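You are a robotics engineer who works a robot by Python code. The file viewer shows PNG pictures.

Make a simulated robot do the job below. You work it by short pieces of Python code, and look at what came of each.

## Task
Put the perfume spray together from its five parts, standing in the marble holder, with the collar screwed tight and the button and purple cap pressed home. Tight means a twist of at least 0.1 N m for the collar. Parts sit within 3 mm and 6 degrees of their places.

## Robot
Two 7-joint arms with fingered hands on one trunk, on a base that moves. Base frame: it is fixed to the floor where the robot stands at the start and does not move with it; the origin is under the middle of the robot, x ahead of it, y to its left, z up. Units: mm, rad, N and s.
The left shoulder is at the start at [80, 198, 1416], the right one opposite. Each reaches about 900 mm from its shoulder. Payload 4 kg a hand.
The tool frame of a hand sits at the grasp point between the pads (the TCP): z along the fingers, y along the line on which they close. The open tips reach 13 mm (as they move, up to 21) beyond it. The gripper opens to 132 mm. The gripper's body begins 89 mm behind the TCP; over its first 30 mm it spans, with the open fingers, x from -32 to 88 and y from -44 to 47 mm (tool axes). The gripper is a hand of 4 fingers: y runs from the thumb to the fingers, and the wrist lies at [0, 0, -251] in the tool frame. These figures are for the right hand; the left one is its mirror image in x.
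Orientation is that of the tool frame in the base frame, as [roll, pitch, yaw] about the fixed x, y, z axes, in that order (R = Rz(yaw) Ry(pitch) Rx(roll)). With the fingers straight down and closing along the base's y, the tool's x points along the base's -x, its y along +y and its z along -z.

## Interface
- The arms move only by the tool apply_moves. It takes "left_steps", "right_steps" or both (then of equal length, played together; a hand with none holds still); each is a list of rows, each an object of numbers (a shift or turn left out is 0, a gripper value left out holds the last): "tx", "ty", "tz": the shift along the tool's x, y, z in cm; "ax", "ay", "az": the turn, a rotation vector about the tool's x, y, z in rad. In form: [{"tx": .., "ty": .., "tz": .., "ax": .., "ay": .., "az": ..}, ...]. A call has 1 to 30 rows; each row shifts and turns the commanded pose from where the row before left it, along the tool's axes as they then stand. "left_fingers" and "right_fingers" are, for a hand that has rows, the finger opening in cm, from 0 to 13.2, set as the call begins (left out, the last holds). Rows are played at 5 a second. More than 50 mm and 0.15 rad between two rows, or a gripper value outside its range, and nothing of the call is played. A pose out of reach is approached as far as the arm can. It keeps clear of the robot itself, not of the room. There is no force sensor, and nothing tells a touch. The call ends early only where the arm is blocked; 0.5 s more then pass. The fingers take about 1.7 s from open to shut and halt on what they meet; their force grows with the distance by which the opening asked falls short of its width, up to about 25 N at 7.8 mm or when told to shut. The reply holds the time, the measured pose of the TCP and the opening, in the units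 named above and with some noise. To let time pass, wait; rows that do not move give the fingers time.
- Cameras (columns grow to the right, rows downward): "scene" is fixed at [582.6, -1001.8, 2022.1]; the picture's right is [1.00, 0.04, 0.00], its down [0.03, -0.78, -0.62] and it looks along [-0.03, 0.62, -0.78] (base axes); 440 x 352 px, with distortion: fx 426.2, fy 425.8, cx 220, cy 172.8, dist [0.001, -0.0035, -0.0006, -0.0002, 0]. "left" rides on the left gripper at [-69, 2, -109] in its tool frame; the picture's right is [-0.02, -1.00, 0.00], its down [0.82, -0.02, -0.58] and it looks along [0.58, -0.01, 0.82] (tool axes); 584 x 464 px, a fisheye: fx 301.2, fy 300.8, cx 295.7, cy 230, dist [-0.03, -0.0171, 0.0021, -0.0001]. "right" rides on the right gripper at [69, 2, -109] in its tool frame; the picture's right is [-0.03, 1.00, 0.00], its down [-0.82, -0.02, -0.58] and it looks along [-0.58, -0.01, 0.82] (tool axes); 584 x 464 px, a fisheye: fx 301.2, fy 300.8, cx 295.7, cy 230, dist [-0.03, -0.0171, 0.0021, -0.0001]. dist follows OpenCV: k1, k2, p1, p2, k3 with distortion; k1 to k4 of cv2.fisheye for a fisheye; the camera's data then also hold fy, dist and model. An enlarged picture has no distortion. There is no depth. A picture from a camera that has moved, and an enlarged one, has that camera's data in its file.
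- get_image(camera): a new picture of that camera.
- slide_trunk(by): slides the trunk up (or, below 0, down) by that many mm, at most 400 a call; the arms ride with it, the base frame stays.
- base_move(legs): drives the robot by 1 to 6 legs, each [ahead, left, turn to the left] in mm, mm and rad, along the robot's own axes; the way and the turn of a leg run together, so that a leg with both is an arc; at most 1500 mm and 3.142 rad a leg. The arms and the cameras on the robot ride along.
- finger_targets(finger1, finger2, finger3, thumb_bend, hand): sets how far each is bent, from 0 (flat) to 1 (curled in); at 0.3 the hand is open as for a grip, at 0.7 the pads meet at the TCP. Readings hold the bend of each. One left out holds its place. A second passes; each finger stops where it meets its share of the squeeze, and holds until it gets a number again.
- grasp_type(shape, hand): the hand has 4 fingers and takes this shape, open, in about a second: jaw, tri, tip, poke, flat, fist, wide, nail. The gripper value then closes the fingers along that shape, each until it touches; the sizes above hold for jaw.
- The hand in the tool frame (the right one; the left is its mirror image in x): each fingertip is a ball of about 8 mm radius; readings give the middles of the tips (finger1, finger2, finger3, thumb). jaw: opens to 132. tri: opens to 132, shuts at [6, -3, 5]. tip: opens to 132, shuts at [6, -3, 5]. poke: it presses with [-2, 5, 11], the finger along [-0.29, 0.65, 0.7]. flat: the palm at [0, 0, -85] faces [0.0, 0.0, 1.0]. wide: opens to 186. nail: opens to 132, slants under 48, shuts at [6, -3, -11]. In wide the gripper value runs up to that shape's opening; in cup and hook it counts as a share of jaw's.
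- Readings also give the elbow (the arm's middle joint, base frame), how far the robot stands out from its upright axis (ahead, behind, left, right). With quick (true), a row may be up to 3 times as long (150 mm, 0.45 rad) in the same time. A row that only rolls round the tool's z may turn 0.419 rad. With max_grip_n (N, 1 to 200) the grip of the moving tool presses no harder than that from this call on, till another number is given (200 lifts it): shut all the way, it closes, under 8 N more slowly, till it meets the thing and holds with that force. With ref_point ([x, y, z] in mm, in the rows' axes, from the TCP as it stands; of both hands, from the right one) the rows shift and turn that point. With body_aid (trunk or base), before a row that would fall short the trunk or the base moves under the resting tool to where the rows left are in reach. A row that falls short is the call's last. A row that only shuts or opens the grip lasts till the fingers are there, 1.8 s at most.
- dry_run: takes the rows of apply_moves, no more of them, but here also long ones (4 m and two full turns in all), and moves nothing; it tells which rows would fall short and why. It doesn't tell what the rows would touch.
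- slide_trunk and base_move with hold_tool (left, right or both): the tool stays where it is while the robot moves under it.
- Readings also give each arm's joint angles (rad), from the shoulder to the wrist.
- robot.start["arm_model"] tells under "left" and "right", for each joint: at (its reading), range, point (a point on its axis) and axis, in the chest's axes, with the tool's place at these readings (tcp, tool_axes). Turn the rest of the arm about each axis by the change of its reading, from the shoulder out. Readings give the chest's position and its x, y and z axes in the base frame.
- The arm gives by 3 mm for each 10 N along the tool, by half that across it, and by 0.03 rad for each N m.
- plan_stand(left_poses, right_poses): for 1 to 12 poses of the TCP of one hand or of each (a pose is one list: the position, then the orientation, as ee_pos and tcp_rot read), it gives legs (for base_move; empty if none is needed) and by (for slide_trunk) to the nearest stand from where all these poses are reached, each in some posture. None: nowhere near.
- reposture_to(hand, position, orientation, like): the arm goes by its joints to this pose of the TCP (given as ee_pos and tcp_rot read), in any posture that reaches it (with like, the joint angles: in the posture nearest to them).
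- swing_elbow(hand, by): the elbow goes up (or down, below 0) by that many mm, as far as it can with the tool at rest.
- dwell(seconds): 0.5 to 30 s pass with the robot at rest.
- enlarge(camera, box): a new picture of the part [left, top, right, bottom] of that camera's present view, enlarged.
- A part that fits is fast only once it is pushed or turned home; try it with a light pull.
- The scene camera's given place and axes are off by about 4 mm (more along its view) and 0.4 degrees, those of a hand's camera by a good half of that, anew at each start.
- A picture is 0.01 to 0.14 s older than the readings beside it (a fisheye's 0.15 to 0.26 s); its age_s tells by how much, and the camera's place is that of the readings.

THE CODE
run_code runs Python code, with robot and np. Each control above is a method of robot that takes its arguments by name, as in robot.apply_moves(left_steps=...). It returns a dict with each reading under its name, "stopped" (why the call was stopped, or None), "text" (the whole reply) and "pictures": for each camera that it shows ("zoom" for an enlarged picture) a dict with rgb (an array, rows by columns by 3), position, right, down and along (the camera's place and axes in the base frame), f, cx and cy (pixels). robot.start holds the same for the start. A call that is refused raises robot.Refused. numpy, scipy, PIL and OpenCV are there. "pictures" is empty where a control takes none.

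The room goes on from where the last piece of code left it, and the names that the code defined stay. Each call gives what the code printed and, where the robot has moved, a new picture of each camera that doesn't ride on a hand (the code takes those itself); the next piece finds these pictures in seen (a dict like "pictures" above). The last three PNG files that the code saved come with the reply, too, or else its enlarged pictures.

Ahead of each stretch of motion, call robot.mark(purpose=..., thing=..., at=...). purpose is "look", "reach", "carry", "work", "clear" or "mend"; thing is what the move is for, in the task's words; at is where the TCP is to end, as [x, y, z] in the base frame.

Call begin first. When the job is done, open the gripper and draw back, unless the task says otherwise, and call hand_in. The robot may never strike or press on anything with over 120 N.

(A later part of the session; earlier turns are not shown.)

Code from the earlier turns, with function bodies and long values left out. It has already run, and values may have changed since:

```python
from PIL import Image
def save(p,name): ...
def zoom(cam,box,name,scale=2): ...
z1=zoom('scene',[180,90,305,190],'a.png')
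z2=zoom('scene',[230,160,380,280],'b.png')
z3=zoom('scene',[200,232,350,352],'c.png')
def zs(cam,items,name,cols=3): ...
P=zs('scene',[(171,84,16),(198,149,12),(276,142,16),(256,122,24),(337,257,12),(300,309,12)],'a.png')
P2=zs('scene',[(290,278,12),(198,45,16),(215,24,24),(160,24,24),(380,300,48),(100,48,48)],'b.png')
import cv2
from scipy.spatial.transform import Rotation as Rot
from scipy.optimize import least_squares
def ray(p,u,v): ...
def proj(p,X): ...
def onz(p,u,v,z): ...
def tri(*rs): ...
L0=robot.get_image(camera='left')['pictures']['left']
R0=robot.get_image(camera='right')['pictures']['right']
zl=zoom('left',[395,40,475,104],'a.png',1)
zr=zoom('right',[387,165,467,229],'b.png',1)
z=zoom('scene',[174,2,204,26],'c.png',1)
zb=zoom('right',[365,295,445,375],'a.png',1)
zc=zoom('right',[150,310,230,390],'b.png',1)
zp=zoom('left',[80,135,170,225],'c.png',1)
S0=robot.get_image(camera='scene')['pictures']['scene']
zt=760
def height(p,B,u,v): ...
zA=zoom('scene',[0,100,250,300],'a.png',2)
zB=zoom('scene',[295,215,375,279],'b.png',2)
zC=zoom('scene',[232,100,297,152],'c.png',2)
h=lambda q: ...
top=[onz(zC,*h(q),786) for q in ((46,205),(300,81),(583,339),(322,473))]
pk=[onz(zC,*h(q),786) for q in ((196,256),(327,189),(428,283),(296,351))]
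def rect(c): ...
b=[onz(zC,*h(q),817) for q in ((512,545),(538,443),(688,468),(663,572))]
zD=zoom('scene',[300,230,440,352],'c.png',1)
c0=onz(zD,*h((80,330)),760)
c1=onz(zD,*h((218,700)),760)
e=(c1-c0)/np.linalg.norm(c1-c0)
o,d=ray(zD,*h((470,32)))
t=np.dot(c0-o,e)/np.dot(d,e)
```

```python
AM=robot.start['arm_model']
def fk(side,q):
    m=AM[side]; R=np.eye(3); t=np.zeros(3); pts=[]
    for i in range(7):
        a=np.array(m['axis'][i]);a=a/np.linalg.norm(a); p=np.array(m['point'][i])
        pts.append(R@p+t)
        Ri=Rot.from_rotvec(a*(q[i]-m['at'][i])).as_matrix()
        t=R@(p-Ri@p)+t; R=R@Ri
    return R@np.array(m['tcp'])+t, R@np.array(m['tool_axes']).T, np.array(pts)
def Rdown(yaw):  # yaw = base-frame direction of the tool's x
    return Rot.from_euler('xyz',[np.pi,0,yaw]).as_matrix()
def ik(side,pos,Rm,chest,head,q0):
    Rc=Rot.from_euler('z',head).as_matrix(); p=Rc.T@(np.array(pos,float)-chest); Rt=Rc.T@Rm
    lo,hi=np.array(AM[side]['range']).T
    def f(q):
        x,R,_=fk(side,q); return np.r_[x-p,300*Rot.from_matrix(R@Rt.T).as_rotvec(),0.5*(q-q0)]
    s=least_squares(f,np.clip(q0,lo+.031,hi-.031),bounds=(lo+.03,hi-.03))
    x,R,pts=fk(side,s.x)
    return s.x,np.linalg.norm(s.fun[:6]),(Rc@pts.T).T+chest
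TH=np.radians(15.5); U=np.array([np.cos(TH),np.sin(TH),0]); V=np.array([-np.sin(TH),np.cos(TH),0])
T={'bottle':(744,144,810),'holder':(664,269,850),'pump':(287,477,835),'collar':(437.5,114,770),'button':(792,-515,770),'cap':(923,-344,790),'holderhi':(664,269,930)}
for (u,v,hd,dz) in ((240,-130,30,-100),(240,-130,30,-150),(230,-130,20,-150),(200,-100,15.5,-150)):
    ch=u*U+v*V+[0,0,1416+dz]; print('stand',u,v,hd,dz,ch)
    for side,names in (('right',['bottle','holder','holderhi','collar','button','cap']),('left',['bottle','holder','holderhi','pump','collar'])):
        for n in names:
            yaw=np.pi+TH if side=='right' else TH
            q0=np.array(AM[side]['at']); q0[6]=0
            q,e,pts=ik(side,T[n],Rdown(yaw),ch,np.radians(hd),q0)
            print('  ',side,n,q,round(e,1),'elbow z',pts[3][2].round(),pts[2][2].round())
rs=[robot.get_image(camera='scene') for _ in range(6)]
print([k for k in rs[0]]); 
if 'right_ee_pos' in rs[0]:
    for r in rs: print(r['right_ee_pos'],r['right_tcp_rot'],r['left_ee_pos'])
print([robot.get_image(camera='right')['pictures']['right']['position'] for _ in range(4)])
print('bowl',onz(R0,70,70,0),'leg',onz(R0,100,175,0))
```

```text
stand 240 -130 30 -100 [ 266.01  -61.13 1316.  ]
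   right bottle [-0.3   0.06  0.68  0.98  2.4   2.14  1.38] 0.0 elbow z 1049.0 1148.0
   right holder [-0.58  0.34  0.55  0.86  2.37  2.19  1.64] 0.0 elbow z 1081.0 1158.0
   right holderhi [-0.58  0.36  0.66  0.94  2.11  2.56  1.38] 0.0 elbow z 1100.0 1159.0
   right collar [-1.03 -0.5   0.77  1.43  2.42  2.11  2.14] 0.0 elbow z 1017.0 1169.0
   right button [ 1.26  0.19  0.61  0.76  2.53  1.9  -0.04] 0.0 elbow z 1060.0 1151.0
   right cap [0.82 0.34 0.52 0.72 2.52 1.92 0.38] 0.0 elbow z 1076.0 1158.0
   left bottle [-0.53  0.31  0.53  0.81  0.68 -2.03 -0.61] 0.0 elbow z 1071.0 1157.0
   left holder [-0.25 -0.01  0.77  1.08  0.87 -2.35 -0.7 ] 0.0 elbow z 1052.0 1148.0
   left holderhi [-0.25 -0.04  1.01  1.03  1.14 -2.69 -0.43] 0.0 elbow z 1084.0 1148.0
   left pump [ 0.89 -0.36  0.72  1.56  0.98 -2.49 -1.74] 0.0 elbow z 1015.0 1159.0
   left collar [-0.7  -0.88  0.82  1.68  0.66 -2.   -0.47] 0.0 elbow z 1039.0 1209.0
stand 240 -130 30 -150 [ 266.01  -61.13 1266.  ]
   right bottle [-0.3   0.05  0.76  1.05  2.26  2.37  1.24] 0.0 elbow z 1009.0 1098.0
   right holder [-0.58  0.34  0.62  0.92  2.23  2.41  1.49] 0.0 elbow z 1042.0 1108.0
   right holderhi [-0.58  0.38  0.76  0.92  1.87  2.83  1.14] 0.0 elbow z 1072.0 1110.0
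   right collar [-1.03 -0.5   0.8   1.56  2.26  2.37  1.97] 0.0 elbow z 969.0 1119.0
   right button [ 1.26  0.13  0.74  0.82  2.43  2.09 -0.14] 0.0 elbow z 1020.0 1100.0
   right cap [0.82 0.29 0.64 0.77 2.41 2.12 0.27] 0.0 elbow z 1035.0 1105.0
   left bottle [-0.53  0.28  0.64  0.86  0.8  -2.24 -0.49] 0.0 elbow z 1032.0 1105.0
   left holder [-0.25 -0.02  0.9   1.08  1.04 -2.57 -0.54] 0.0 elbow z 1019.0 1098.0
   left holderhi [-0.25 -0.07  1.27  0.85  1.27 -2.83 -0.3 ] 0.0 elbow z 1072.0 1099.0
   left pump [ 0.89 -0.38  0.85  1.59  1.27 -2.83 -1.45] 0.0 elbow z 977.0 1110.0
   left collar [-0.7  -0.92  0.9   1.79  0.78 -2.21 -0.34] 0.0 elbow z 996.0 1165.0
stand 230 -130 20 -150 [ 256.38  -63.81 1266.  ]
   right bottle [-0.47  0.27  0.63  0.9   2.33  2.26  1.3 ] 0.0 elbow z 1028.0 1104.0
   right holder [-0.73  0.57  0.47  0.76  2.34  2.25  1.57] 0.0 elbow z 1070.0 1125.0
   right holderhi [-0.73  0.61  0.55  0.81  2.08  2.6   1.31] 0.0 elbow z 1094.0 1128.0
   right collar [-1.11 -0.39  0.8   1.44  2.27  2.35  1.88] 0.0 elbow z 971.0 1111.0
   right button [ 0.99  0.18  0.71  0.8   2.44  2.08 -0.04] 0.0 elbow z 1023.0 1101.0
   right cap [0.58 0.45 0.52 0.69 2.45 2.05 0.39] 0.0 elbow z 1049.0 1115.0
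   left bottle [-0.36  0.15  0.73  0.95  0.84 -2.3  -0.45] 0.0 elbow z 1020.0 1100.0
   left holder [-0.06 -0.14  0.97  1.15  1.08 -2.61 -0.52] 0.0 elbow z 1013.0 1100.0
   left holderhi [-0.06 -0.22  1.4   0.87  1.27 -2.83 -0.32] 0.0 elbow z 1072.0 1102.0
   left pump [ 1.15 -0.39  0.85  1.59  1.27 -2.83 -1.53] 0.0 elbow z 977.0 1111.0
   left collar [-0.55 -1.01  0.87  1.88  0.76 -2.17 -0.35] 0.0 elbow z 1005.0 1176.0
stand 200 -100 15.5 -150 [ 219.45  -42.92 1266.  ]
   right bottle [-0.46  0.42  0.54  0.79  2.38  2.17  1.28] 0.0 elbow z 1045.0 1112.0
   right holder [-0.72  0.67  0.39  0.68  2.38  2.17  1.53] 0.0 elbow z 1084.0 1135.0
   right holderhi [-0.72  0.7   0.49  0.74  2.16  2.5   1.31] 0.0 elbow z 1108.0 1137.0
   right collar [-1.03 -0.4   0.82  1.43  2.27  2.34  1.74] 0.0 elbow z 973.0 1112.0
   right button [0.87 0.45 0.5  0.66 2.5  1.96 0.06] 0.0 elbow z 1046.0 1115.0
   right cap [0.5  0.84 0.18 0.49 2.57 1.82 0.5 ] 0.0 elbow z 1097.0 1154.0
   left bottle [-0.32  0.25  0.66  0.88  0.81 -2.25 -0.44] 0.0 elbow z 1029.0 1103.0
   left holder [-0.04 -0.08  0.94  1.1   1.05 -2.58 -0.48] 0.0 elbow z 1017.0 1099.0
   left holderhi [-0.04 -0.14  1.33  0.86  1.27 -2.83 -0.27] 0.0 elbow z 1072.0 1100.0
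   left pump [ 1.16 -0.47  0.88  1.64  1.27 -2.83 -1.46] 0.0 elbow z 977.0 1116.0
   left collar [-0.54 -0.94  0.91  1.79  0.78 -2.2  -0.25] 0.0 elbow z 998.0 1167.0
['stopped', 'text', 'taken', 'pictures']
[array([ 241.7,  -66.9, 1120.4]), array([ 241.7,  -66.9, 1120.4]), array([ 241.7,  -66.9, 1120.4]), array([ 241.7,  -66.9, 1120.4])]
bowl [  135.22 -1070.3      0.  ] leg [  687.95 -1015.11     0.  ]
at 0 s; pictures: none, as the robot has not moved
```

```python
for (u,v,hd,dz) in ((230,-130,22,0),(230,-130,22,-50),(230,-130,22,-90),(245,-130,22,-70)):
    ch=u*U+v*V+[0,0,1416+dz]; print('stand',u,v,hd,dz,ch)
    for side,names in (('right',['bottle','holder','holderhi','collar','button','cap']),('left',['holder','holderhi','pump'])):
        for n in names:
            yaw=np.pi+TH if side=='right' else TH
            q0=np.array(AM[side]['at']); q0[6]=0
            q,e,pts=ik(side,T[n],Rdown(yaw),ch,np.radians(hd),q0)
            print('  ',side,n,q,round(e,1),'sh-wrist',np.linalg.norm(pts[5]-pts[1]).round())
print(rs[0]['text'], rs[0]['taken'])
down=lambda y:[np.pi,0,float((y+np.pi)%(2*np.pi)-np.pi)]
print(robot.plan_stand(right_poses=[list(T[n])+down(np.pi+TH) for n in ['bottle','holder','holderhi','collar','button','cap']],left_poses=[list(T[n])+down(TH) for n in ['holder','pump']]))
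```

```text
stand 230 -130 22 0 [ 256.38  -63.81 1416.  ]
   right bottle [-0.43  0.41  0.3   0.64  2.65  1.63  1.63] 0.0 sh-wrist 610.0
   right holder [-0.7   0.75  0.09  0.49  2.67  1.59  1.91] 0.0 sh-wrist 635.0
   right holderhi [-0.7   0.56  0.37  0.69  2.49  1.98  1.73] 0.0 sh-wrist 600.0
   right collar [-1.09 -0.29  0.61  1.09  2.63  1.69  2.26] 0.0 sh-wrist 517.0
   right button [1.04 0.5  0.19 0.52 2.73 1.43 0.24] 0.0 sh-wrist 628.0
   right cap [ 0.62  0.96 -0.21  0.33  2.79  1.26  0.71] 4.6 sh-wrist 647.0
   left holder [-0.1  -0.02  0.61  1.01  0.64 -1.95 -0.95] 0.0 sh-wrist 529.0
   left holderhi [-0.1  -0.08  0.77  1.13  0.83 -2.29 -0.75] 0.0 sh-wrist 486.0
   left pump [ 1.09 -0.35  0.63  1.34  0.65 -1.98 -2.12] 0.0 sh-wrist 466.0
stand 230 -130 22 -50 [ 256.38  -63.81 1366.  ]
   right bottle [-0.43  0.31  0.46  0.76  2.55  1.85  1.53] 0.0 sh-wrist 583.0
   right holder [-0.7   0.6   0.3   0.63  2.56  1.85  1.79] 0.0 sh-wrist 612.0
   right holderhi [-0.7   0.53  0.47  0.76  2.37  2.19  1.61] 0.0 sh-wrist 582.0
   right collar [-1.09 -0.37  0.7   1.22  2.54  1.89  2.17] 0.0 sh-wrist 480.0
   right button [1.04 0.33 0.42 0.66 2.63 1.68 0.14] 0.0 sh-wrist 598.0
   right cap [0.62 0.61 0.22 0.54 2.66 1.63 0.58] 0.0 sh-wrist 625.0
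   left holder [-0.1  -0.07  0.71  1.09  0.75 -2.16 -0.83] 0.0 sh-wrist 501.0
   left holderhi [-0.1  -0.1   0.89  1.15  0.99 -2.51 -0.59] 0.0 sh-wrist 464.0
   left pump [ 1.09 -0.38  0.68  1.46  0.78 -2.21 -1.99] 0.0 sh-wrist 433.0
stand 230 -130 22 -90 [ 256.38  -63.81 1326.  ]
   right bottle [-0.43  0.26  0.55  0.84  2.47  2.02  1.44] 0.0 sh-wrist 563.0
   right holder [-0.7   0.55  0.4   0.7   2.47  2.02  1.71] 0.0 sh-wrist 596.0
   right holderhi [-0.7   0.53  0.52  0.8   2.26  2.36  1.5 ] 0.0 sh-wrist 571.0
   right collar [-1.09 -0.4   0.75  1.32  2.45  2.06  2.08] 0.0 sh-wrist 452.0
   right button [1.04 0.24 0.55 0.73 2.56 1.85 0.06] 0.0 sh-wrist 576.0
   right cap [0.62 0.5  0.38 0.62 2.57 1.81 0.49] 0.0 sh-wrist 606.0
   left holder [-0.1  -0.09  0.79  1.14  0.86 -2.33 -0.72] 0.0 sh-wrist 481.0
   left holderhi [-0.1  -0.13  1.04  1.1   1.14 -2.68 -0.45] 0.0 sh-wrist 450.0
   left pump [ 1.09 -0.37  0.71  1.56  0.93 -2.43 -1.84] 0.0 sh-wrist 408.0
stand 245 -130 22 -70 [ 270.83  -59.8  1346.  ]
   right bottle [-0.45  0.21  0.55  0.85  2.5   1.97  1.49] 0.0 sh-wrist 561.0
   right holder [-0.72  0.5   0.4   0.71  2.49  1.98  1.75] 0.0 sh-wrist 594.0
   right holderhi [-0.72  0.47  0.54  0.82  2.29  2.32  1.55] 0.0 sh-wrist 566.0
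   right collar [-1.13 -0.4   0.73  1.29  2.49  1.97  2.16] 0.0 sh-wrist 462.0
   right button [1.06 0.23 0.53 0.72 2.59 1.79 0.07] 0.0 sh-wrist 580.0
   right cap [0.64 0.45 0.38 0.64 2.59 1.77 0.5 ] 0.0 sh-wrist 604.0
   left holder [-0.1  -0.14  0.78  1.16  0.82 -2.26 -0.77] 0.0 sh-wrist 478.0
   left holderhi [-0.1  -0.18  0.99  1.17  1.08 -2.62 -0.5 ] 0.0 sh-wrist 443.0
   left pump [ 1.14 -0.39  0.69  1.53  0.85 -2.32 -1.96] 0.0 sh-wrist 416.0
taken 
{'stopped': None, 'text': 'legs: [[300.0, -75.0, 0.0], [0.0, 0.0, 0.524]]\nby: -200.0', 'legs': [[300.0, -75.0, 0.0], [0.0, 0.0, 0.524]], 'by': -200.0, 'pictures': {}}
at 0 s; pictures: scene
```

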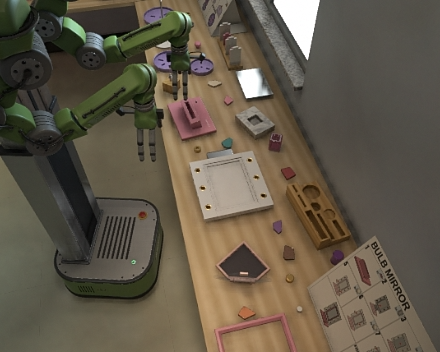

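```python
robot.mark(purpose='reach',thing='perfume bottle',at=[579,-9,920])
r=robot.base_move(legs=[[250,-112,0.384]]); print(r['text'])
```

```text
time: 2.5
left_ee_pos: [516.6, 321.1, 973.6]
left_tcp_rot: [3.141, -0.003, -2.757]
left_opening: 131.9
left_shape: jaw
left_bend: [0.3, 0.3, 0.3, 0.3]
left_fingertips: [[-18.1, 73.4, 5.1], [17.7, 73.8, 4.6], [18.0, -74.6, 5.3], [-18.0, -74.1, 5.7]]
left_joint angles: [0.213, -0.677, 1.159, 1.443, 0.977, -2.492, 2.335]
left_elbow: [267.7, 150.9, 1153.2]
right_ee_pos: [579.6, -7.6, 1010.1]
right_tcp_rot: [-3.141, -0.003, -2.756]
right_opening: 132.1
right_shape: jaw
right_bend: [0.3, 0.3, 0.3, 0.3]
right_fingertips: [[17.7, 74.2, 5.3], [-18.0, 74.1, 4.5], [-17.9, -73.4, 4.9], [18.1, -74.3, 5.0]]
right_joint angles: [-0.513, -0.937, 1.372, 1.525, 2.103, 2.567, 1.045]
right_elbow: [390.9, -240.9, 1181.6]
trunk travel left (down, up): [-826.0, 14.0]
robot x, y, heading: [264.6, -65.1, 0.384]
stands out: [474.0, 275.0, 345.0, 342.0]
chest position: [267.1, -62.5, 1416.4]
chest axes: [[0.9264, 0.3766, -0.0024], [-0.3766, 0.9264, 0.0002], [0.0023, 0.0007, 1.0]]
at 3 s; pictures: scene
```

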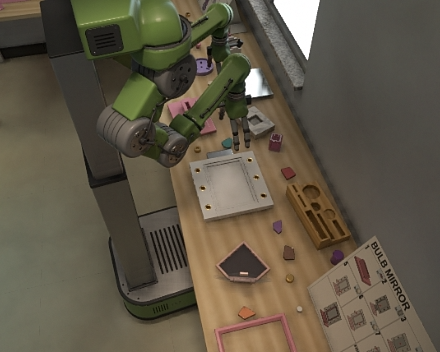

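```python
last=r
def cams(names=('left','right')):
    return [robot.get_image(camera=c)['pictures'][c] for c in names]
L1,R1=cams()
save(L1,'a.png');save(R1,'b.png')
for n,X in T.items(): print(n,proj(L1,X),proj(R1,X))
```

```text
bottle [[529.43  34.27]] [[357.56 265.66]]
holder [[434.17  10.33]] [[464.66 264.74]]
pump [[112.26 256.44]] [[618.36 120.66]]
collar [[413.52 231.5 ]] [[436.04  47.35]]
button [[630.38 208.14]] [[  8.37 163.44]]
cap [[642.14 140.82]] [[ 62.96 248.42]]
holderhi [[489.51   5.78]] [[487.87 307.64]]
at 3 s; pictures: a.png, b.png
```

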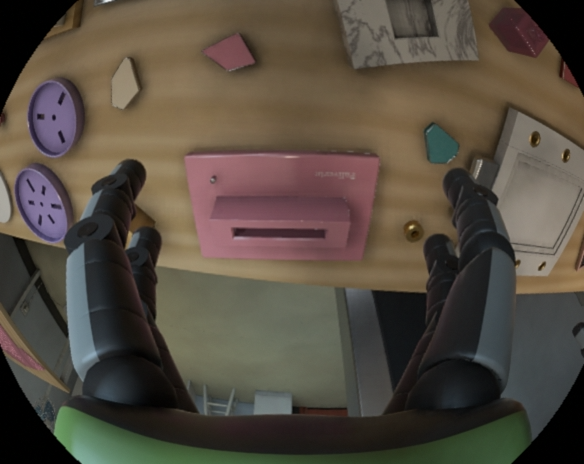

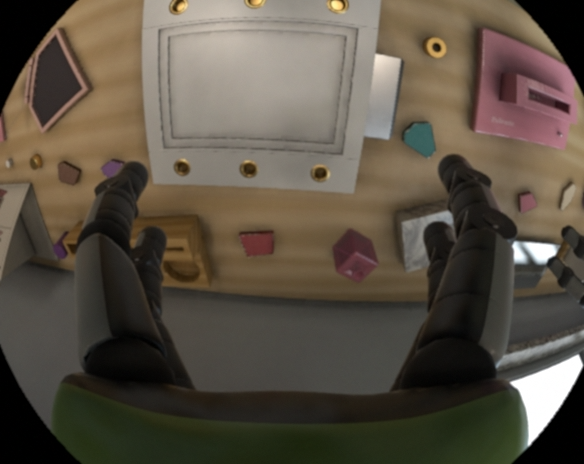

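```python
zb1=zoom('right',[315,215,395,295],'a.png',1)
zb2=zoom('left',[480,0,560,80],'b.png',1)
zh1=zoom('left',[330,0,490,100],'c.png',1)
```

```text
at 3 s; pictures: a.png, b.png, c.png
```

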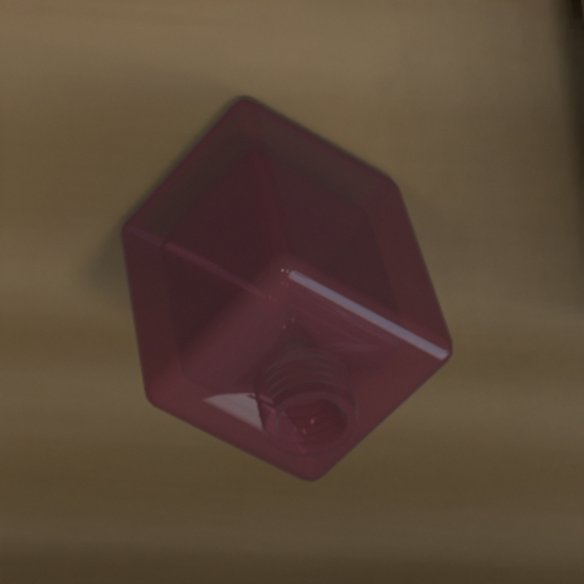

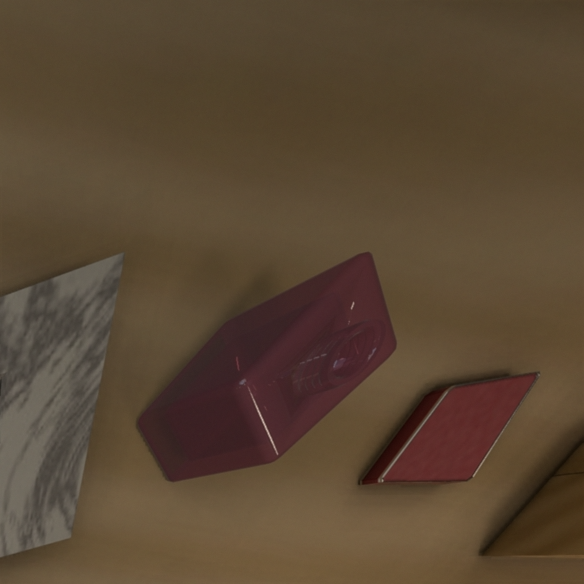

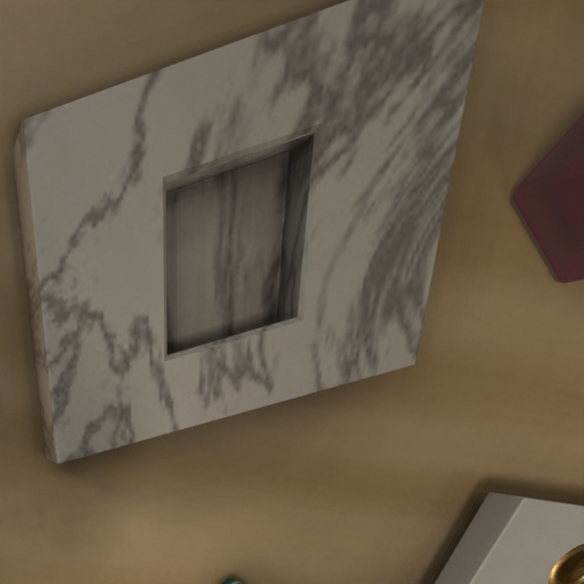

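```python
def zoomc(cam,X,half,name=None):
    p=robot.get_image(camera=cam)['pictures'][cam]; u,v=proj(p,X)[0]; H,W=p['rgb'].shape[:2]
    a=1.25 if cam=='scene' else 1
    l=int(np.clip(u-half*a,0,W-2*half*a)); t=int(np.clip(v-half,0,H-2*half))
    q=robot.enlarge(camera=cam,box=[l,t,int(l+2*half*a),int(t+2*half)])['pictures']['zoom']; q['cam']=cam; q['stamp']=(cam,last['time'])
    if name: save(q,name)
    return q
def mosaic(ps,name,cols=2,gain=1.0):
    ims=[np.clip(np.asarray(p['rgb'] if isinstance(p,dict) else p).astype(float)*gain,0,255).astype(np.uint8) for p in ps]
    H=max(i.shape[0] for i in ims);W=max(i.shape[1] for i in ims); rows=(len(ims)+cols-1)//cols
    M=np.zeros((rows*H,cols*W,3),np.uint8)
    for k,i in enumerate(ims): M[(k//cols)*H:(k//cols)*H+i.shape[0],(k%cols)*W:(k%cols)*W+i.shape[1]]=i
    Image.fromarray(M).save(name)
for p in (zl,zp,L0): p['cam']='left';p['stamp']=('left',0)
for p in (zr,zb,zc,R0): p['cam']='right';p['stamp']=('right',0)
for p in (zb2,zh1,L1): p['cam']='left';p['stamp']=('left',last['time'])
for p in (zb1,R1): p['cam']='right';p['stamp']=('right',last['time'])
for p in P+P2+[zB,zC,zD,z1,z2,z3,S0]: p['cam']='scene';p['stamp']=('scene',0)
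c1l=zoomc('left',(437,114,775),40); c1r=zoomc('right',(437,114,775),40)
h1r=zoomc('right',(668,190,786),50); b1r=zoomc('right',(790,-490,770),40)
mosaic([c1l,c1r],'a.png'); mosaic([h1r,b1r],'b.png')
k1r=zoomc('right',(923,-344,800),40,'c.png')
```

```text
at 3 s; pictures: a.png, b.png, c.png
```

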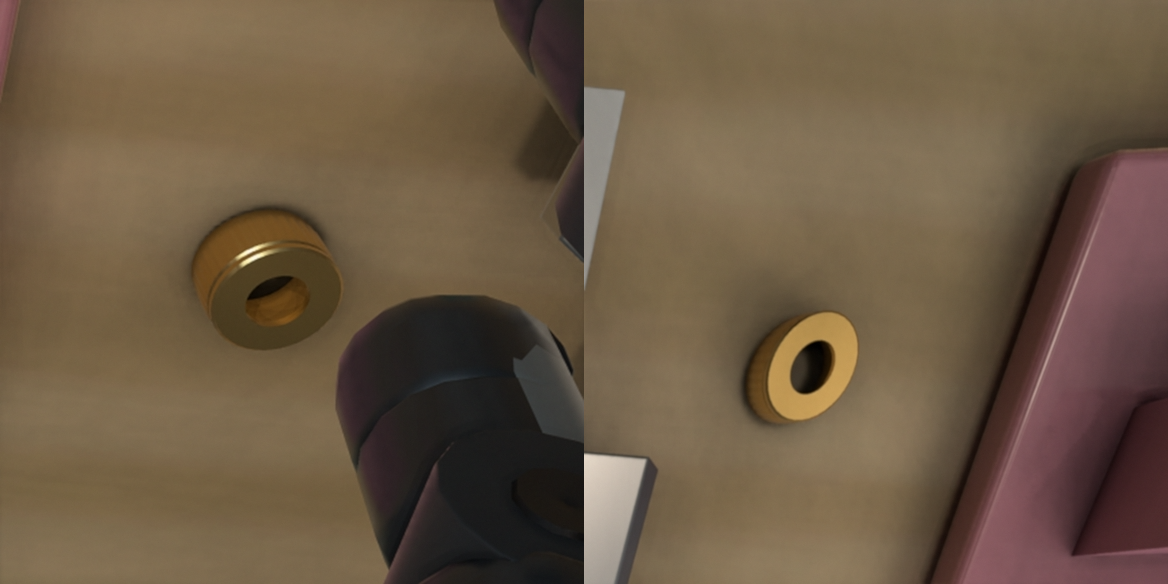

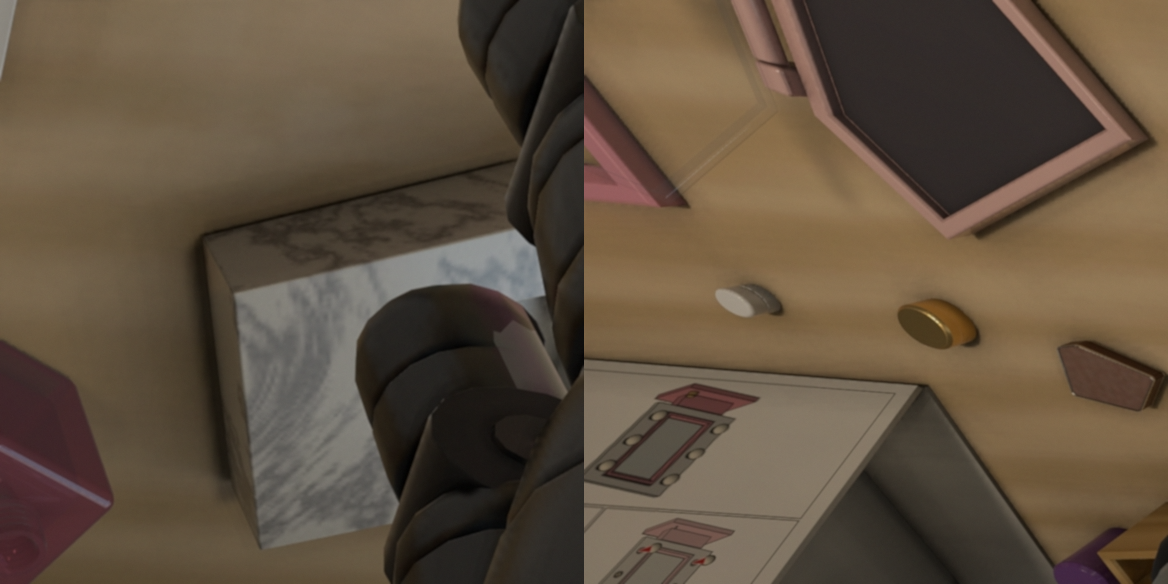

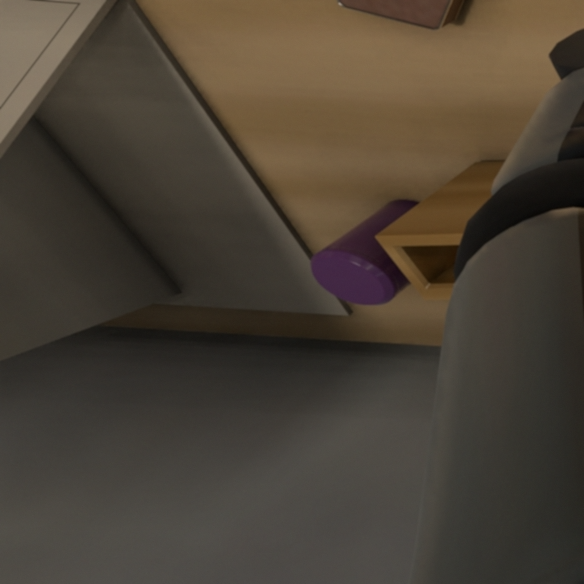

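```python
OBS=[]
def ob(n,p,u,v,s=1.5): OBS.append((n,p,u,v,s))
ob('collar',zl,254,344);ob('collar',zr,268,320);ob('collar',P[1],211,162);ob('collar',c1l,276,298);ob('collar',c1r,812-584,366)
ob('hA',zC,*h((46,205)),1);ob('hB',zC,*h((300,81)),1);ob('hC',zC,*h((583,339)),1);ob('hD',zC,*h((322,473)),1)
ob('hA',zh1,57,463);ob('hB',zh1,22,119);ob('hD',zh1,415,364);ob('hD',h1r,236,291);ob('hC',h1r,261,548)
ob('hD',zb2,70,539);ob('hC',zb2,124,253)
for n,q,q2 in (('pA',(196,256),(164,360)),('pB',(327,189),(163,177)),('pC',(428,283),(316,128)),('pD',(296,351),(301,321))):
    ob(n,zC,*h(q),1);ob(n,zh1,*q2)
ob('hDf',zC,*h((318,541)),2);ob('hDf',h1r,203,236,3)
ob('button',P[5],212,171);ob('button',b1r,737-584,303)
ob('gold',P2[0],220,164);ob('gold',b1r,925-584,326)
ob('cap',zB,*h((476,434)));ob('cap',zc,332,449,3);ob('cap',k1r,354,279,2.5)
ob('neck',zC,*h((603,476)),1);ob('neck',zb1,315,424,3);ob('neck',zb2,357,349,4)
ob('org',zB,*h((280,292)));ob('org',zc,351,430);ob('org',k1r,376,237)
ob('cardfoot',zD,*h((80,330)));ob('cardfoot',b1r,921-584,386,3);ob('cardfoot',k1r,131,1,4)
CAL={c:np.zeros(6) for c in ('scene','left','right')}; PN={}
def corr(p,d=None,n=None):
    d=CAL[p['cam']] if d is None else d
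    if n is None: n=PN.get(p['stamp'],np.zeros(6))
    M=np.array([p['right'],p['down'],p['along']]).T
    M=Rot.from_matrix(M).as_matrix()
    q={k:v for k,v in p.items()}; q['position']=p['position']+M@d[:3]+n[:3]
    M2=Rot.from_rotvec(n[3:]).as_matrix()@M@Rot.from_rotvec(d[3:]).as_matrix()
    q['right'],q['down'],q['along']=M2.T; return q
PTS={}
def bundle(verbose=True):
    names=sorted({o[0] for o in OBS}); st=sorted({o[1]['stamp'] for o in OBS if o[1]['cam']!='scene'},key=str); cs=['scene','left','right']
    x0=np.r_[np.concatenate([CAL[c] for c in cs]),np.zeros(6*len(st)),np.concatenate([tri(*[ray(o[1],o[2],o[3]) for o in OBS if o[0]==n])[0] for n in names])]
    sig=np.r_[[4,4,6,.005,.005,.005],[2,2,3,.003,.003,.003]*2,[.6,.6,.6,.002,.002,.002]*len(st)]; k=len(sig)
    def f(x):
        res=[x[:k]/sig]
        for n,p,u,v,s in OBS:
            nn=x[18+6*st.index(p['stamp']):][:6] if p['cam']!='scene' else np.zeros(6)
            q=corr(p,x[6*cs.index(p['cam']):][:6],nn); X=x[k+3*names.index(n):][:3]
            if p['cam']=='scene': X=np.array(X)
            res.append((proj(q,X)[0]-[u,v])/s)
        return np.concatenate(res)
    s=least_squares(f,x0,x_scale=np.r_[sig,np.ones(3*len(names))],loss='soft_l1',f_scale=2.)
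    for i,c in enumerate(cs): CAL[c]=s.x[6*i:6*i+6]
    for i,t in enumerate(st): PN[t]=s.x[18+6*i:][:6]
    C=np.linalg.inv(s.jac.T@s.jac); sd=np.sqrt(np.diag(C))
    for i,n in enumerate(names):
        PTS[n]=s.x[k+3*i:][:3]
        if verbose: print(n,PTS[n],sd[k+3*i:][:3])
    for c in cs: print(c,CAL[c][:3],np.degrees(CAL[c][3:]))
    e=s.fun[k:].reshape(-1,2); print('bad',[(o[0],o[1]['stamp'],ee.round(1)) for o,ee in zip(OBS,e) if np.abs(ee).max()>2.5])
bundle()
rect([PTS[n] for n in ('hA','hB','hC','hD')]);rect([PTS[n] for n in ('pA','pB','pC','pD')])
```

```text
button [ 793.71 -514.47  772.05] [2.44 2.91 2.79]
cap [ 924.98 -343.3   801.52] [2.59 2.67 2.75]
cardfoot [ 824.74 -441.45  763.22] [2.7  3.01 3.09]
collar [437.7  115.33 775.43] [1.63 1.46 2.37]
gold [ 770.57 -415.7   775.1 ] [2.3  2.66 2.62]
hA [582.24 291.09 791.54] [1.73 1.55 2.63]
hB [661.57 351.81 790.59] [1.84 1.66 2.86]
hC [746.02 240.1  791.48] [2.01 1.64 2.53]
hD [666.54 179.77 792.39] [1.82 1.55 2.42]
hDf [667.01 179.32 763.28] [2.18 2.82 4.09]
neck [744.57 146.33 830.08] [1.97 1.76 2.47]
org [ 867.94 -310.81  821.59] [2.4  2.48 2.56]
pA [628.75 270.54 791.64] [1.77 1.56 2.61]
pB [668.97 301.27 792.14] [1.84 1.59 2.68]
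pC [698.68 261.63 791.47] [1.91 1.6  2.6 ]
pD [658.95 230.29 792.29] [1.82 1.57 2.53]
scene [-3.23 -0.19 -3.56] [ 0.04 -0.15 -0.01]
left [ 0.34 -1.01  2.75] [ 0.02 -0.03  0.  ]
right [ 0.9   1.95 -0.39] [0.1  0.05 0.  ]
bad [('cap', ('right', 0), array([-2.6, -0.5]))]
 centre [664.1  265.69 791.5 ] sides [np.float64(99.9), np.float64(140.0), np.float64(99.8), np.float64(139.6)] angles [np.float64(37.4), np.float64(-52.9), np.float64(-142.8), np.float64(127.1)]
 centre [663.84 265.93 791.88] sides [np.float64(50.6), np.float64(49.5), np.float64(50.6), np.float64(50.3)] angles [np.float64(37.4), np.float64(-53.1), np.float64(-141.7), np.float64(126.9)]
at 3 s; pictures: none, as the robot has not moved
```

```python
def boxpts(c,yaw,a,b,z0,z1,ch=0):
    R=Rot.from_euler('z',yaw).as_matrix(); out=[]
    for sx in(-1,1):
        for sy in(-1,1):
            for zz,sz in((z0,1),(z1,-1)):
                for k in range(3):
                    out.append(R@[sx*(a/2-(ch if k!=0 else 0)),sy*(b/2-(ch if k!=1 else 0)),0]+[c[0],c[1],zz+sz*(ch if k!=2 else 0)])
    return np.array(out)
def circ(c,r,R=np.eye(3),n=48):
    t=np.linspace(0,2*np.pi,n+1); return np.array(c,float)+r*(np.outer(np.cos(t),R[:,0])+np.outer(np.sin(t),R[:,1]))
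def draw(p,curves,hull=(),gain=1.0,col=(0,255,0)):
    im=np.clip(np.asarray(p['rgb']).astype(float)*gain,0,255).astype(np.uint8).copy(); q=corr(p)
    for c in curves: cv2.polylines(im,[(proj(q,c)*16).round().astype(np.int32)],False,col,1,cv2.LINE_AA,4)
    for c in hull:
        uv=cv2.convexHull(proj(q,c).astype(np.float32))[:,0]; cv2.polylines(im,[(uv*16).round().astype(np.int32)],True,col,1,cv2.LINE_AA,4)
    return im
def redmask(p):
    a=np.asarray(p['rgb']).astype(float); a=cv2.GaussianBlur(a,(0,0),1.0); return (a[...,2]-a[...,1])
def contour_at(m,seed):
    m=cv2.morphologyEx(m.astype(np.uint8),cv2.MORPH_OPEN,np.ones((3,3)))
    n,lab=cv2.connectedComponents(m); k=lab[int(seed[1]),int(seed[0])]
    cs,_=cv2.findContours((lab==k).astype(np.uint8),cv2.RETR_EXTERNAL,cv2.CHAIN_APPROX_NONE); return max(cs,key=len)[:,0].astype(float)
ANG=np.linspace(0,2*np.pi,72,endpoint=False); DIRS=np.c_[np.cos(ANG),np.sin(ANG)]
def hulldist(model_uv,pts):
    hh=cv2.convexHull(model_uv.astype(np.float32),returnPoints=False)[:,0]; A=model_uv[hh]; B=np.roll(A,-1,0); e=B-A; n=np.c_[e[:,1],-e[:,0]]/np.linalg.norm(e,axis=1)[:,None]
    if np.sum((A.mean(0)-A[0])*n[0])>0: n=-n
    return (pts@n.T-(A*n).sum(1)).max(1)
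views=[(zb1,(250,200)),(zb2,(230,400)),(P[2],(200,220))]
cons=[contour_at(redmask(p)>-4,s)[::4] for p,s in views]
def f(x):
    M=boxpts(x[:2],x[2],x[3],x[4],x[5],x[6],1.5)
    return np.concatenate([hulldist(proj(corr(p),M),c)+0.5 for (p,_),c in zip(views,cons)])
s=least_squares(f,[744.5,146,np.radians(-11),45,45,762,818],loss='soft_l1',x_scale=[1,1,.02,1,1,1,1]); BX=s.x; print(BX,np.degrees(BX[2]),np.std(s.fun))
M=boxpts(BX[:2],*BX[2:],1.5)
mosaic([draw(p,[circ([BX[0],BX[1],830],9)],[M],1.8) for p,_ in views],'a.png',3)
```

```text
[744.36 145.66  -0.21  44.44  44.44 760.79 817.66] -12.099914859304143 1.0044972572528947
at 3 s; pictures: a.png
```

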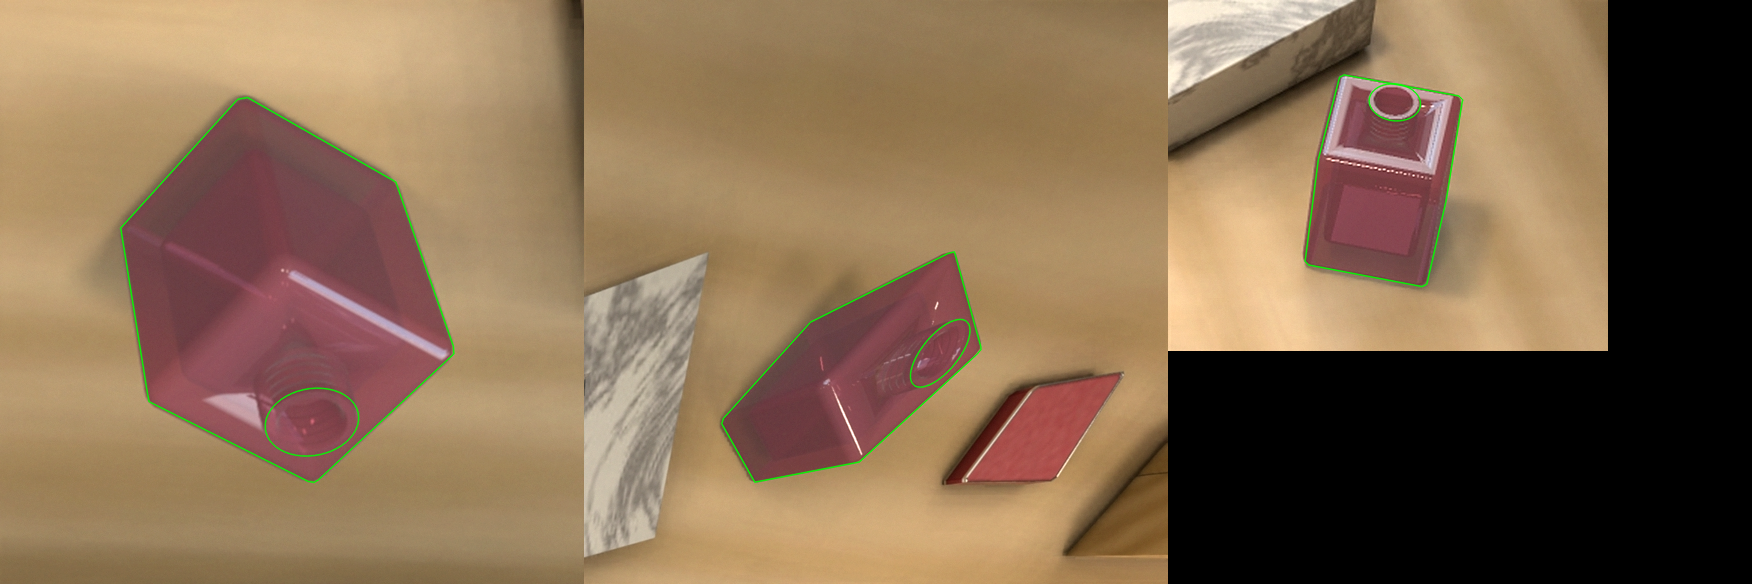

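```python
robot.mark(purpose='reach',thing='perfume bottle',at=[579,-8,920])
r=robot.slide_trunk(by=-90); last=r; print(r['text'])
robot.mark(purpose='reach',thing='pump',at=[281,474,900])
r=robot.grasp_type(shape='tip',hand='left'); last=r; print(r['text'])
L2,R2=cams(); save(L2,'a.png')
```

```text
time: 4.2
left_ee_pos: [514.2, 321.0, 883.7]
left_tcp_rot: [3.141, -0.001, -2.757]
left_opening: 131.9
left_shape: jaw
left_bend: [0.3, 0.3, 0.3, 0.3]
left_fingertips: [[-18.1, 73.4, 5.1], [17.7, 73.8, 4.6], [18.0, -74.6, 5.3], [-18.0, -74.1, 5.7]]
left_joint angles: [0.213, -0.665, 1.136, 1.454, 0.976, -2.491, 2.334]
left_elbow: [267.2, 153.0, 1064.2]
right_ee_pos: [576.9, -8.6, 920.6]
right_tcp_rot: [-3.141, -0.001, -2.756]
right_opening: 132.1
right_shape: jaw
right_bend: [0.3, 0.3, 0.3, 0.3]
right_fingertips: [[17.7, 74.2, 5.3], [-18.0, 74.1, 4.5], [-17.9, -73.4, 4.9], [18.1, -74.3, 5.0]]
right_joint angles: [-0.511, -0.925, 1.349, 1.536, 2.103, 2.569, 1.044]
right_elbow: [392.8, -240.8, 1091.5]
trunk travel left (down, up): [-736.0, 104.0]
robot x, y, heading: [264.5, -65.2, 0.384]
stands out: [472.0, 275.0, 346.0, 341.0]
chest position: [264.4, -61.1, 1328.8]
chest axes: [[0.9264, 0.3766, -0.0008], [-0.3766, 0.9264, -0.0003], [0.0006, 0.0005, 1.0]]
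time: 5.0
left_ee_pos: [514.3, 320.9, 883.5]
left_tcp_rot: [3.141, -0.001, -2.757]
left_opening: 131.9
left_shape: tip
left_bend: [0.3, 0.3, 0.3, 0.3]
left_fingertips: [[-18.1, 73.4, 5.1], [17.7, 73.8, 4.6], [18.0, -74.6, 5.3], [-18.0, -74.1, 5.7]]
left_joint angles: [0.213, -0.665, 1.136, 1.454, 0.976, -2.489, 2.334]
left_elbow: [267.2, 153.0, 1064.2]
right_ee_pos: [576.9, -8.7, 920.4]
right_tcp_rot: [-3.141, -0.001, -2.756]
right_opening: 132.1
right_shape: jaw
right_bend: [0.3, 0.3, 0.3, 0.3]
right_fingertips: [[17.7, 74.2, 5.3], [-18.0, 74.1, 4.5], [-17.9, -73.4, 4.9], [18.1, -74.3, 5.0]]
right_joint angles: [-0.511, -0.925, 1.349, 1.536, 2.103, 2.569, 1.044]
right_elbow: [392.8, -240.8, 1091.5]
trunk travel left (down, up): [-736.0, 104.0]
robot x, y, heading: [264.5, -65.2, 0.384]
stands out: [472.0, 275.0, 345.0, 341.0]
chest position: [264.5, -61.2, 1328.8]
chest axes: [[0.9264, 0.3766, -0.0008], [-0.3766, 0.9264, -0.0002], [0.0007, 0.0005, 1.0]]
at 5 s; pictures: scene, a.png
```

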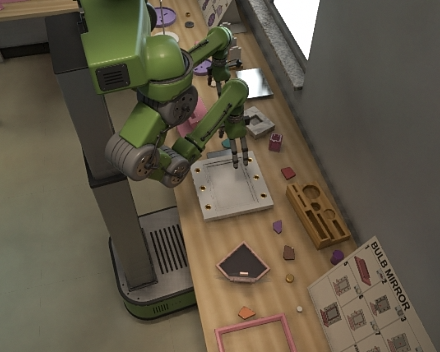

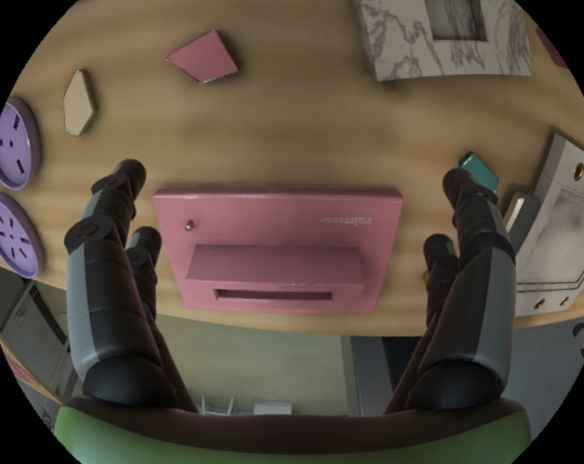

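```python
p=corr(P[0]); ZT=761.5
bf=onz(p,135,251,ZT); bt=height(p,bf,124,160)[0]; print('block',bf,bt)
pb=onz(p,216,141,bt[2]); print('pump foot',pb)
for n,q in (('stem top',(210,61)),('housing top',(211,76)),('flange',(212,102))): print(n,height(p,pb,*q))
sc=np.linalg.norm(pb-p['position'])/p['f']; print('mm/px',sc,'flange',41*sc,'housing',30*sc,'body',23*sc,'stem',10*sc)
Image.fromarray(np.asarray(P[0]['rgb'])[40:170,160:270]).resize((660,780),Image.BICUBIC).save('a.png')
def meas(side,r=None):
    r=last if r is None else r
    return np.array(r[side+'_ee_pos'],float),Rot.from_euler('xyz',r[side+'_tcp_rot']).as_matrix()
CMD={s:meas(s) for s in('left','right')}
for s in CMD: CMD[s]=(CMD[s][0],Rdown(np.arctan2(CMD[s][1][1,0],CMD[s][1][0,0])))
def yawof(R): return np.degrees(np.arctan2(R[1,0],R[0,0]))%360
def RD(deg): return Rdown(np.radians(deg))
from scipy.interpolate import PchipInterpolator
def path(side,wps,n=None,v=40.,w=0.12,ease=True):
    "poses (n of them) through the waypoints [(pos,R),..], eased at both ends"
    ps=[CMD[side]]+[(np.array(p,float),R) for p,R in wps]
    rv=[Rot.from_matrix(ps[i][1].T@ps[i+1][1]).as_rotvec() for i in range(len(ps)-1)]
    seg=[max(np.linalg.norm(ps[i+1][0]-ps[i][0])/v,np.linalg.norm(rv[i])/w,1e-3) for i in range(len(rv))]
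    S=np.r_[0,np.cumsum(seg)]
    if n is None: n=max(1,int(np.ceil(S[-1]*(1.35 if ease else 1))))
    t=np.arange(1,n+1)/n
    if ease: t=0.4*t+0.6*(3*t**2-2*t**3)
    X=PchipInterpolator(S,np.array([p for p,_ in ps])) if len(ps)>2 else (lambda s: ps[0][0]+(ps[1][0]-ps[0][0])*s/S[-1])
    out=[]
    for s in t*S[-1]:
        i=min(np.searchsorted(S,s,'right')-1,len(rv)-1)
        out.append((X(s),ps[i][1]@Rot.from_rotvec(rv[i]*(s-S[i])/seg[i]).as_matrix()))
    return out
def rows(side,poses):
    p,R=CMD[side]; out=[]
    for q,Q in poses:
        t=R.T@(q-p)/10; a=Rot.from_matrix(R.T@Q).as_rotvec(); p,R=q,Q
        out.append(dict(zip(('tx','ty','tz','ax','ay','az'),[float(x) for x in np.r_[t,a]])))
    return out
def show(sides=('left','right')):
    for s in sides:
        p,R=meas(s)
        print(s,'pos',p,'yaw %.2f'%yawof(R),'err',p-CMD[s][0],'rot err',np.degrees(Rot.from_matrix(R@CMD[s][1].T).as_rotvec()),'open',last[s+'_opening'],'bend',last[s+'_bend'],'\n    tips',last[s+'_fingertips'],'q',last[s+'_joint angles'])
def play(left=None,right=None,lf=None,rf=None,dry=False,quiet=False,**kw):
    global last
    P_={'left':left,'right':right}; n=max(len(x) for x in P_.values() if x is not None); a={}
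    for s,x in P_.items():
        if x is not None: P_[s]=list(x)+[x[-1]]*(n-len(x)); a[s+'_steps']=rows(s,P_[s])
    if dry: print(robot.dry_run(**a)['text']); return
    if lf is not None: a['left_fingers']=lf/10
    if rf is not None: a['right_fingers']=rf/10
    last=robot.apply_moves(**a,**kw)
    for s,x in P_.items():
        if x is not None: CMD[s]=x[-1]
    if last['stopped'] or not quiet: print('t',last['time'],'stopped',last['stopped']); show([s for s in P_ if P_[s] is not None])
    if last['stopped']: print(last['text'])
    return last
def hold(side,n=1): return [CMD[side]]*n
pr=path('right',[((744.4,145.7,868),RD(167.9))]); pl=path('left',[((pb[0],pb[1],905),RD(202))]); print(len(pr),len(pl))
play(left=pl,right=pr,dry=True)
```

```text
block [256.24 465.38 761.5 ] [256.52 465.44 808.58]
pump foot [292.34 478.83 808.58]
stem top (array([292.98, 478.96, 848.42]), [0.65, 0.65])
housing top (array([292.84, 478.93, 841.06]), [0.5, 0.5])
flange (array([292.45, 478.85, 828.22]), [0.11, 0.11])
mm/px 0.41511843370836754 flange 17.01985578204307 housing 12.453553011251026 body 9.547723975292453 stem 4.151184337083675
8 10
every row is in reach
left fingertips at the last pose, as now bent (base frame): [[281.0, 554.0, 901.0], [248.0, 541.0, 901.0], [303.0, 404.0, 901.0], [337.0, 417.0, 901.0]]
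right fingertips at the last pose, as now bent (base frame): [[742.0, 221.0, 863.0], [778.0, 213.0, 863.0], [747.0, 69.0, 863.0], [711.0, 76.0, 863.0]]
at 5 s; pictures: scene, a.png
```

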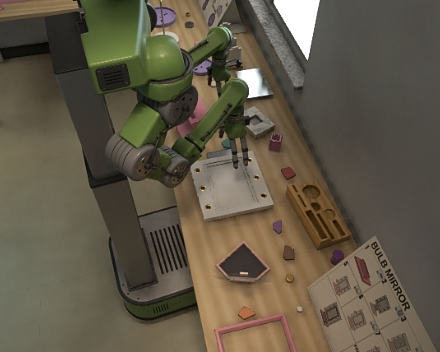

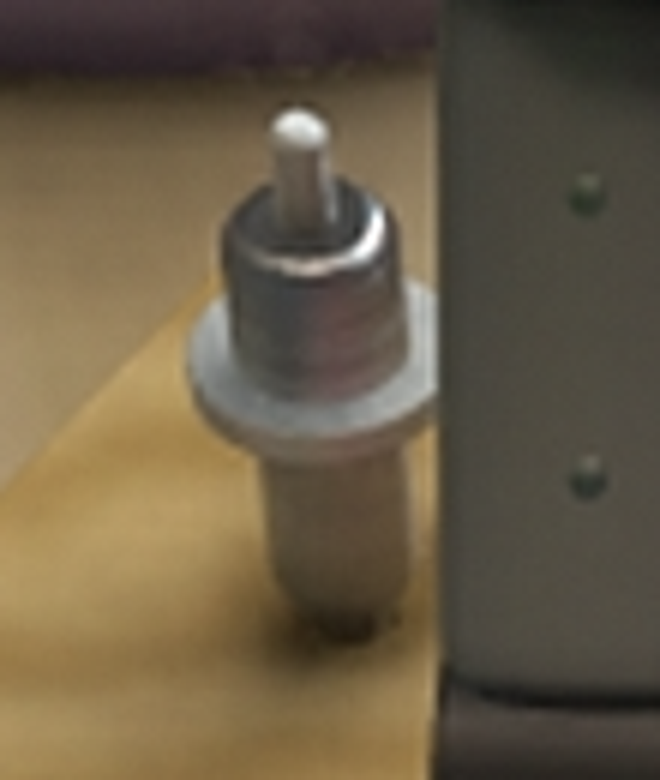

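```python
robot.mark(purpose='reach',thing='perfume bottle and pump',at=[744,146,868])
pr=path('right',[((744.4,145.7,868),RD(167.9))],n=10); pl=path('left',[((pb[0],pb[1],892),RD(202))],n=10)
play(left=pl,right=pr,lf=32,rf=68)
L3,R3=cams(); mosaic([L3,R3],'a.png')
```

```text
t 8.2 stopped None
left pos [291.4 479.3 893.4] yaw 202.04 err [-0.94  0.47  1.4 ] rot err [0.01 0.07 0.04] open 32.3 bend [0.6, 0.6, 0.6, 0.6] 
    tips [[-18.4, 23.6, 4.6], [18.5, 24.5, 4.8], [18.0, -23.8, 5.4], [-17.9, -24.0, 4.6]] q [1.103, -0.529, 1.089, 1.424, 1.08, -2.62, 1.548]
right pos [746.  145.1 868.7] yaw 167.88 err [ 1.6 -0.6  0.7] rot err [-0.01  0.12 -0.02] open 68.5 bend [0.49, 0.49, 0.49, 0.5] 
    tips [[18.2, 41.9, 5.6], [-18.0, 41.8, 5.3], [-18.5, -41.8, 4.8], [18.4, -41.6, 6.3]] q [-0.44, 0.18, 0.728, 0.902, 2.316, 2.276, 1.784]
at 8 s; pictures: scene, a.png
```

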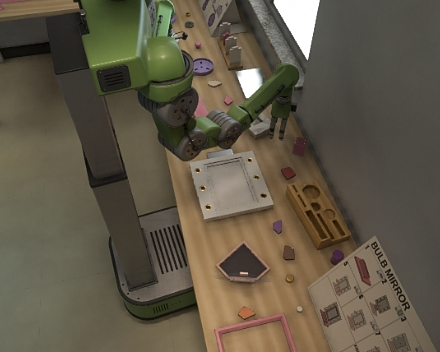

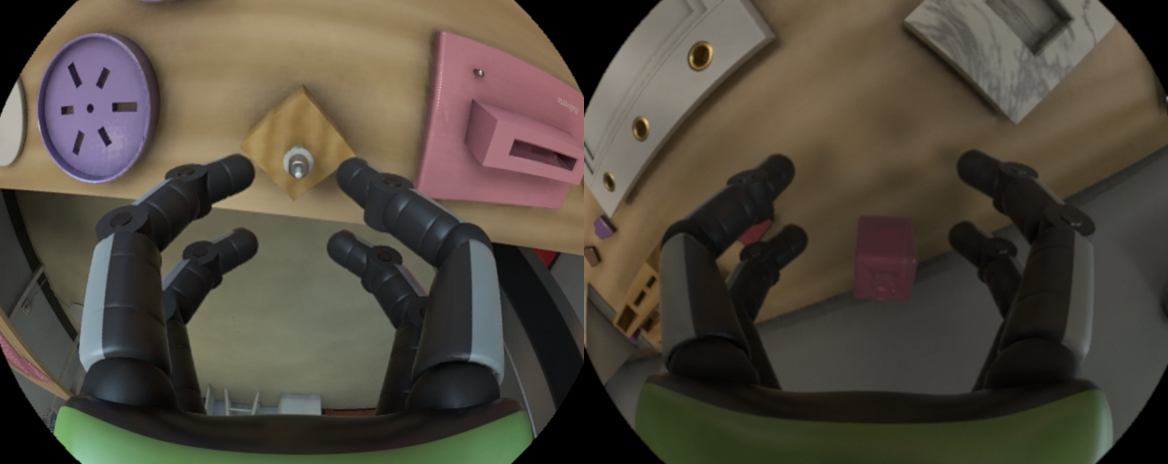

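```python
print(last['text'])
a=zoom('scene',[245,100,345,180],'a.png',2)
b=zoomc('right',(800,140,790),60,'b.png')
print(rows('right',[CMD['right']]))
print([ (np.round(p,0),round(yawof(R))) for p,R in pr])
```

```text
time: 8.2
left_ee_pos: [291.4, 479.3, 893.4]
left_tcp_rot: [3.141, -0.001, -2.757]
left_opening: 32.3
left_shape: tip
left_bend: [0.6, 0.6, 0.6, 0.6]
left_fingertips: [[-18.4, 23.6, 4.6], [18.5, 24.5, 4.8], [18.0, -23.8, 5.4], [-17.9, -24.0, 4.6]]
left_joint angles: [1.103, -0.529, 1.089, 1.424, 1.08, -2.62, 1.548]
left_elbow: [267.3, 185.3, 1054.3]
right_ee_pos: [746.0, 145.1, 868.7]
right_tcp_rot: [-3.141, -0.002, 2.93]
right_opening: 68.5
right_shape: jaw
right_bend: [0.49, 0.49, 0.49, 0.5]
right_fingertips: [[18.2, 41.9, 5.6], [-18.0, 41.8, 5.3], [-18.5, -41.8, 4.8], [18.4, -41.6, 6.3]]
right_joint angles: [-0.44, 0.18, 0.728, 0.902, 2.316, 2.276, 1.784]
right_elbow: [536.1, -82.6, 1082.9]
left joints allow a turn about the tool's z of: [4.712, -1.745]
right joints allow a turn about the tool's z of: [1.222, -4.887]
trunk travel left (down, up): [-736.0, 104.0]
robot x, y, heading: [264.5, -65.2, 0.384]
stands out: [588.0, 275.0, 554.0, 287.0]
chest position: [265.4, -61.2, 1323.4]
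chest axes: [[0.9264, 0.3767, -0.0016], [-0.3767, 0.9264, -0.0011], [0.0011, 0.0016, 1.0]]
[{'tx': 0.0, 'ty': 0.0, 'tz': 0.0, 'ax': 0.0, 'ay': 0.0, 'az': 0.0}]
[(array([586.,   0., 917.]), 200), (array([601.,  13., 913.]), 197), (array([619.,  30., 907.]), 194), (array([639.,  49., 901.]), 189), (array([661.,  68., 894.]), 185), (array([682.,  88., 887.]), 181), (array([703., 107., 881.]), 176), (array([721., 124., 875.]), 173), (array([735., 137., 871.]), 170), (array([744., 146., 868.]), 168)]
at 8 s; pictures: a.png, b.png
```

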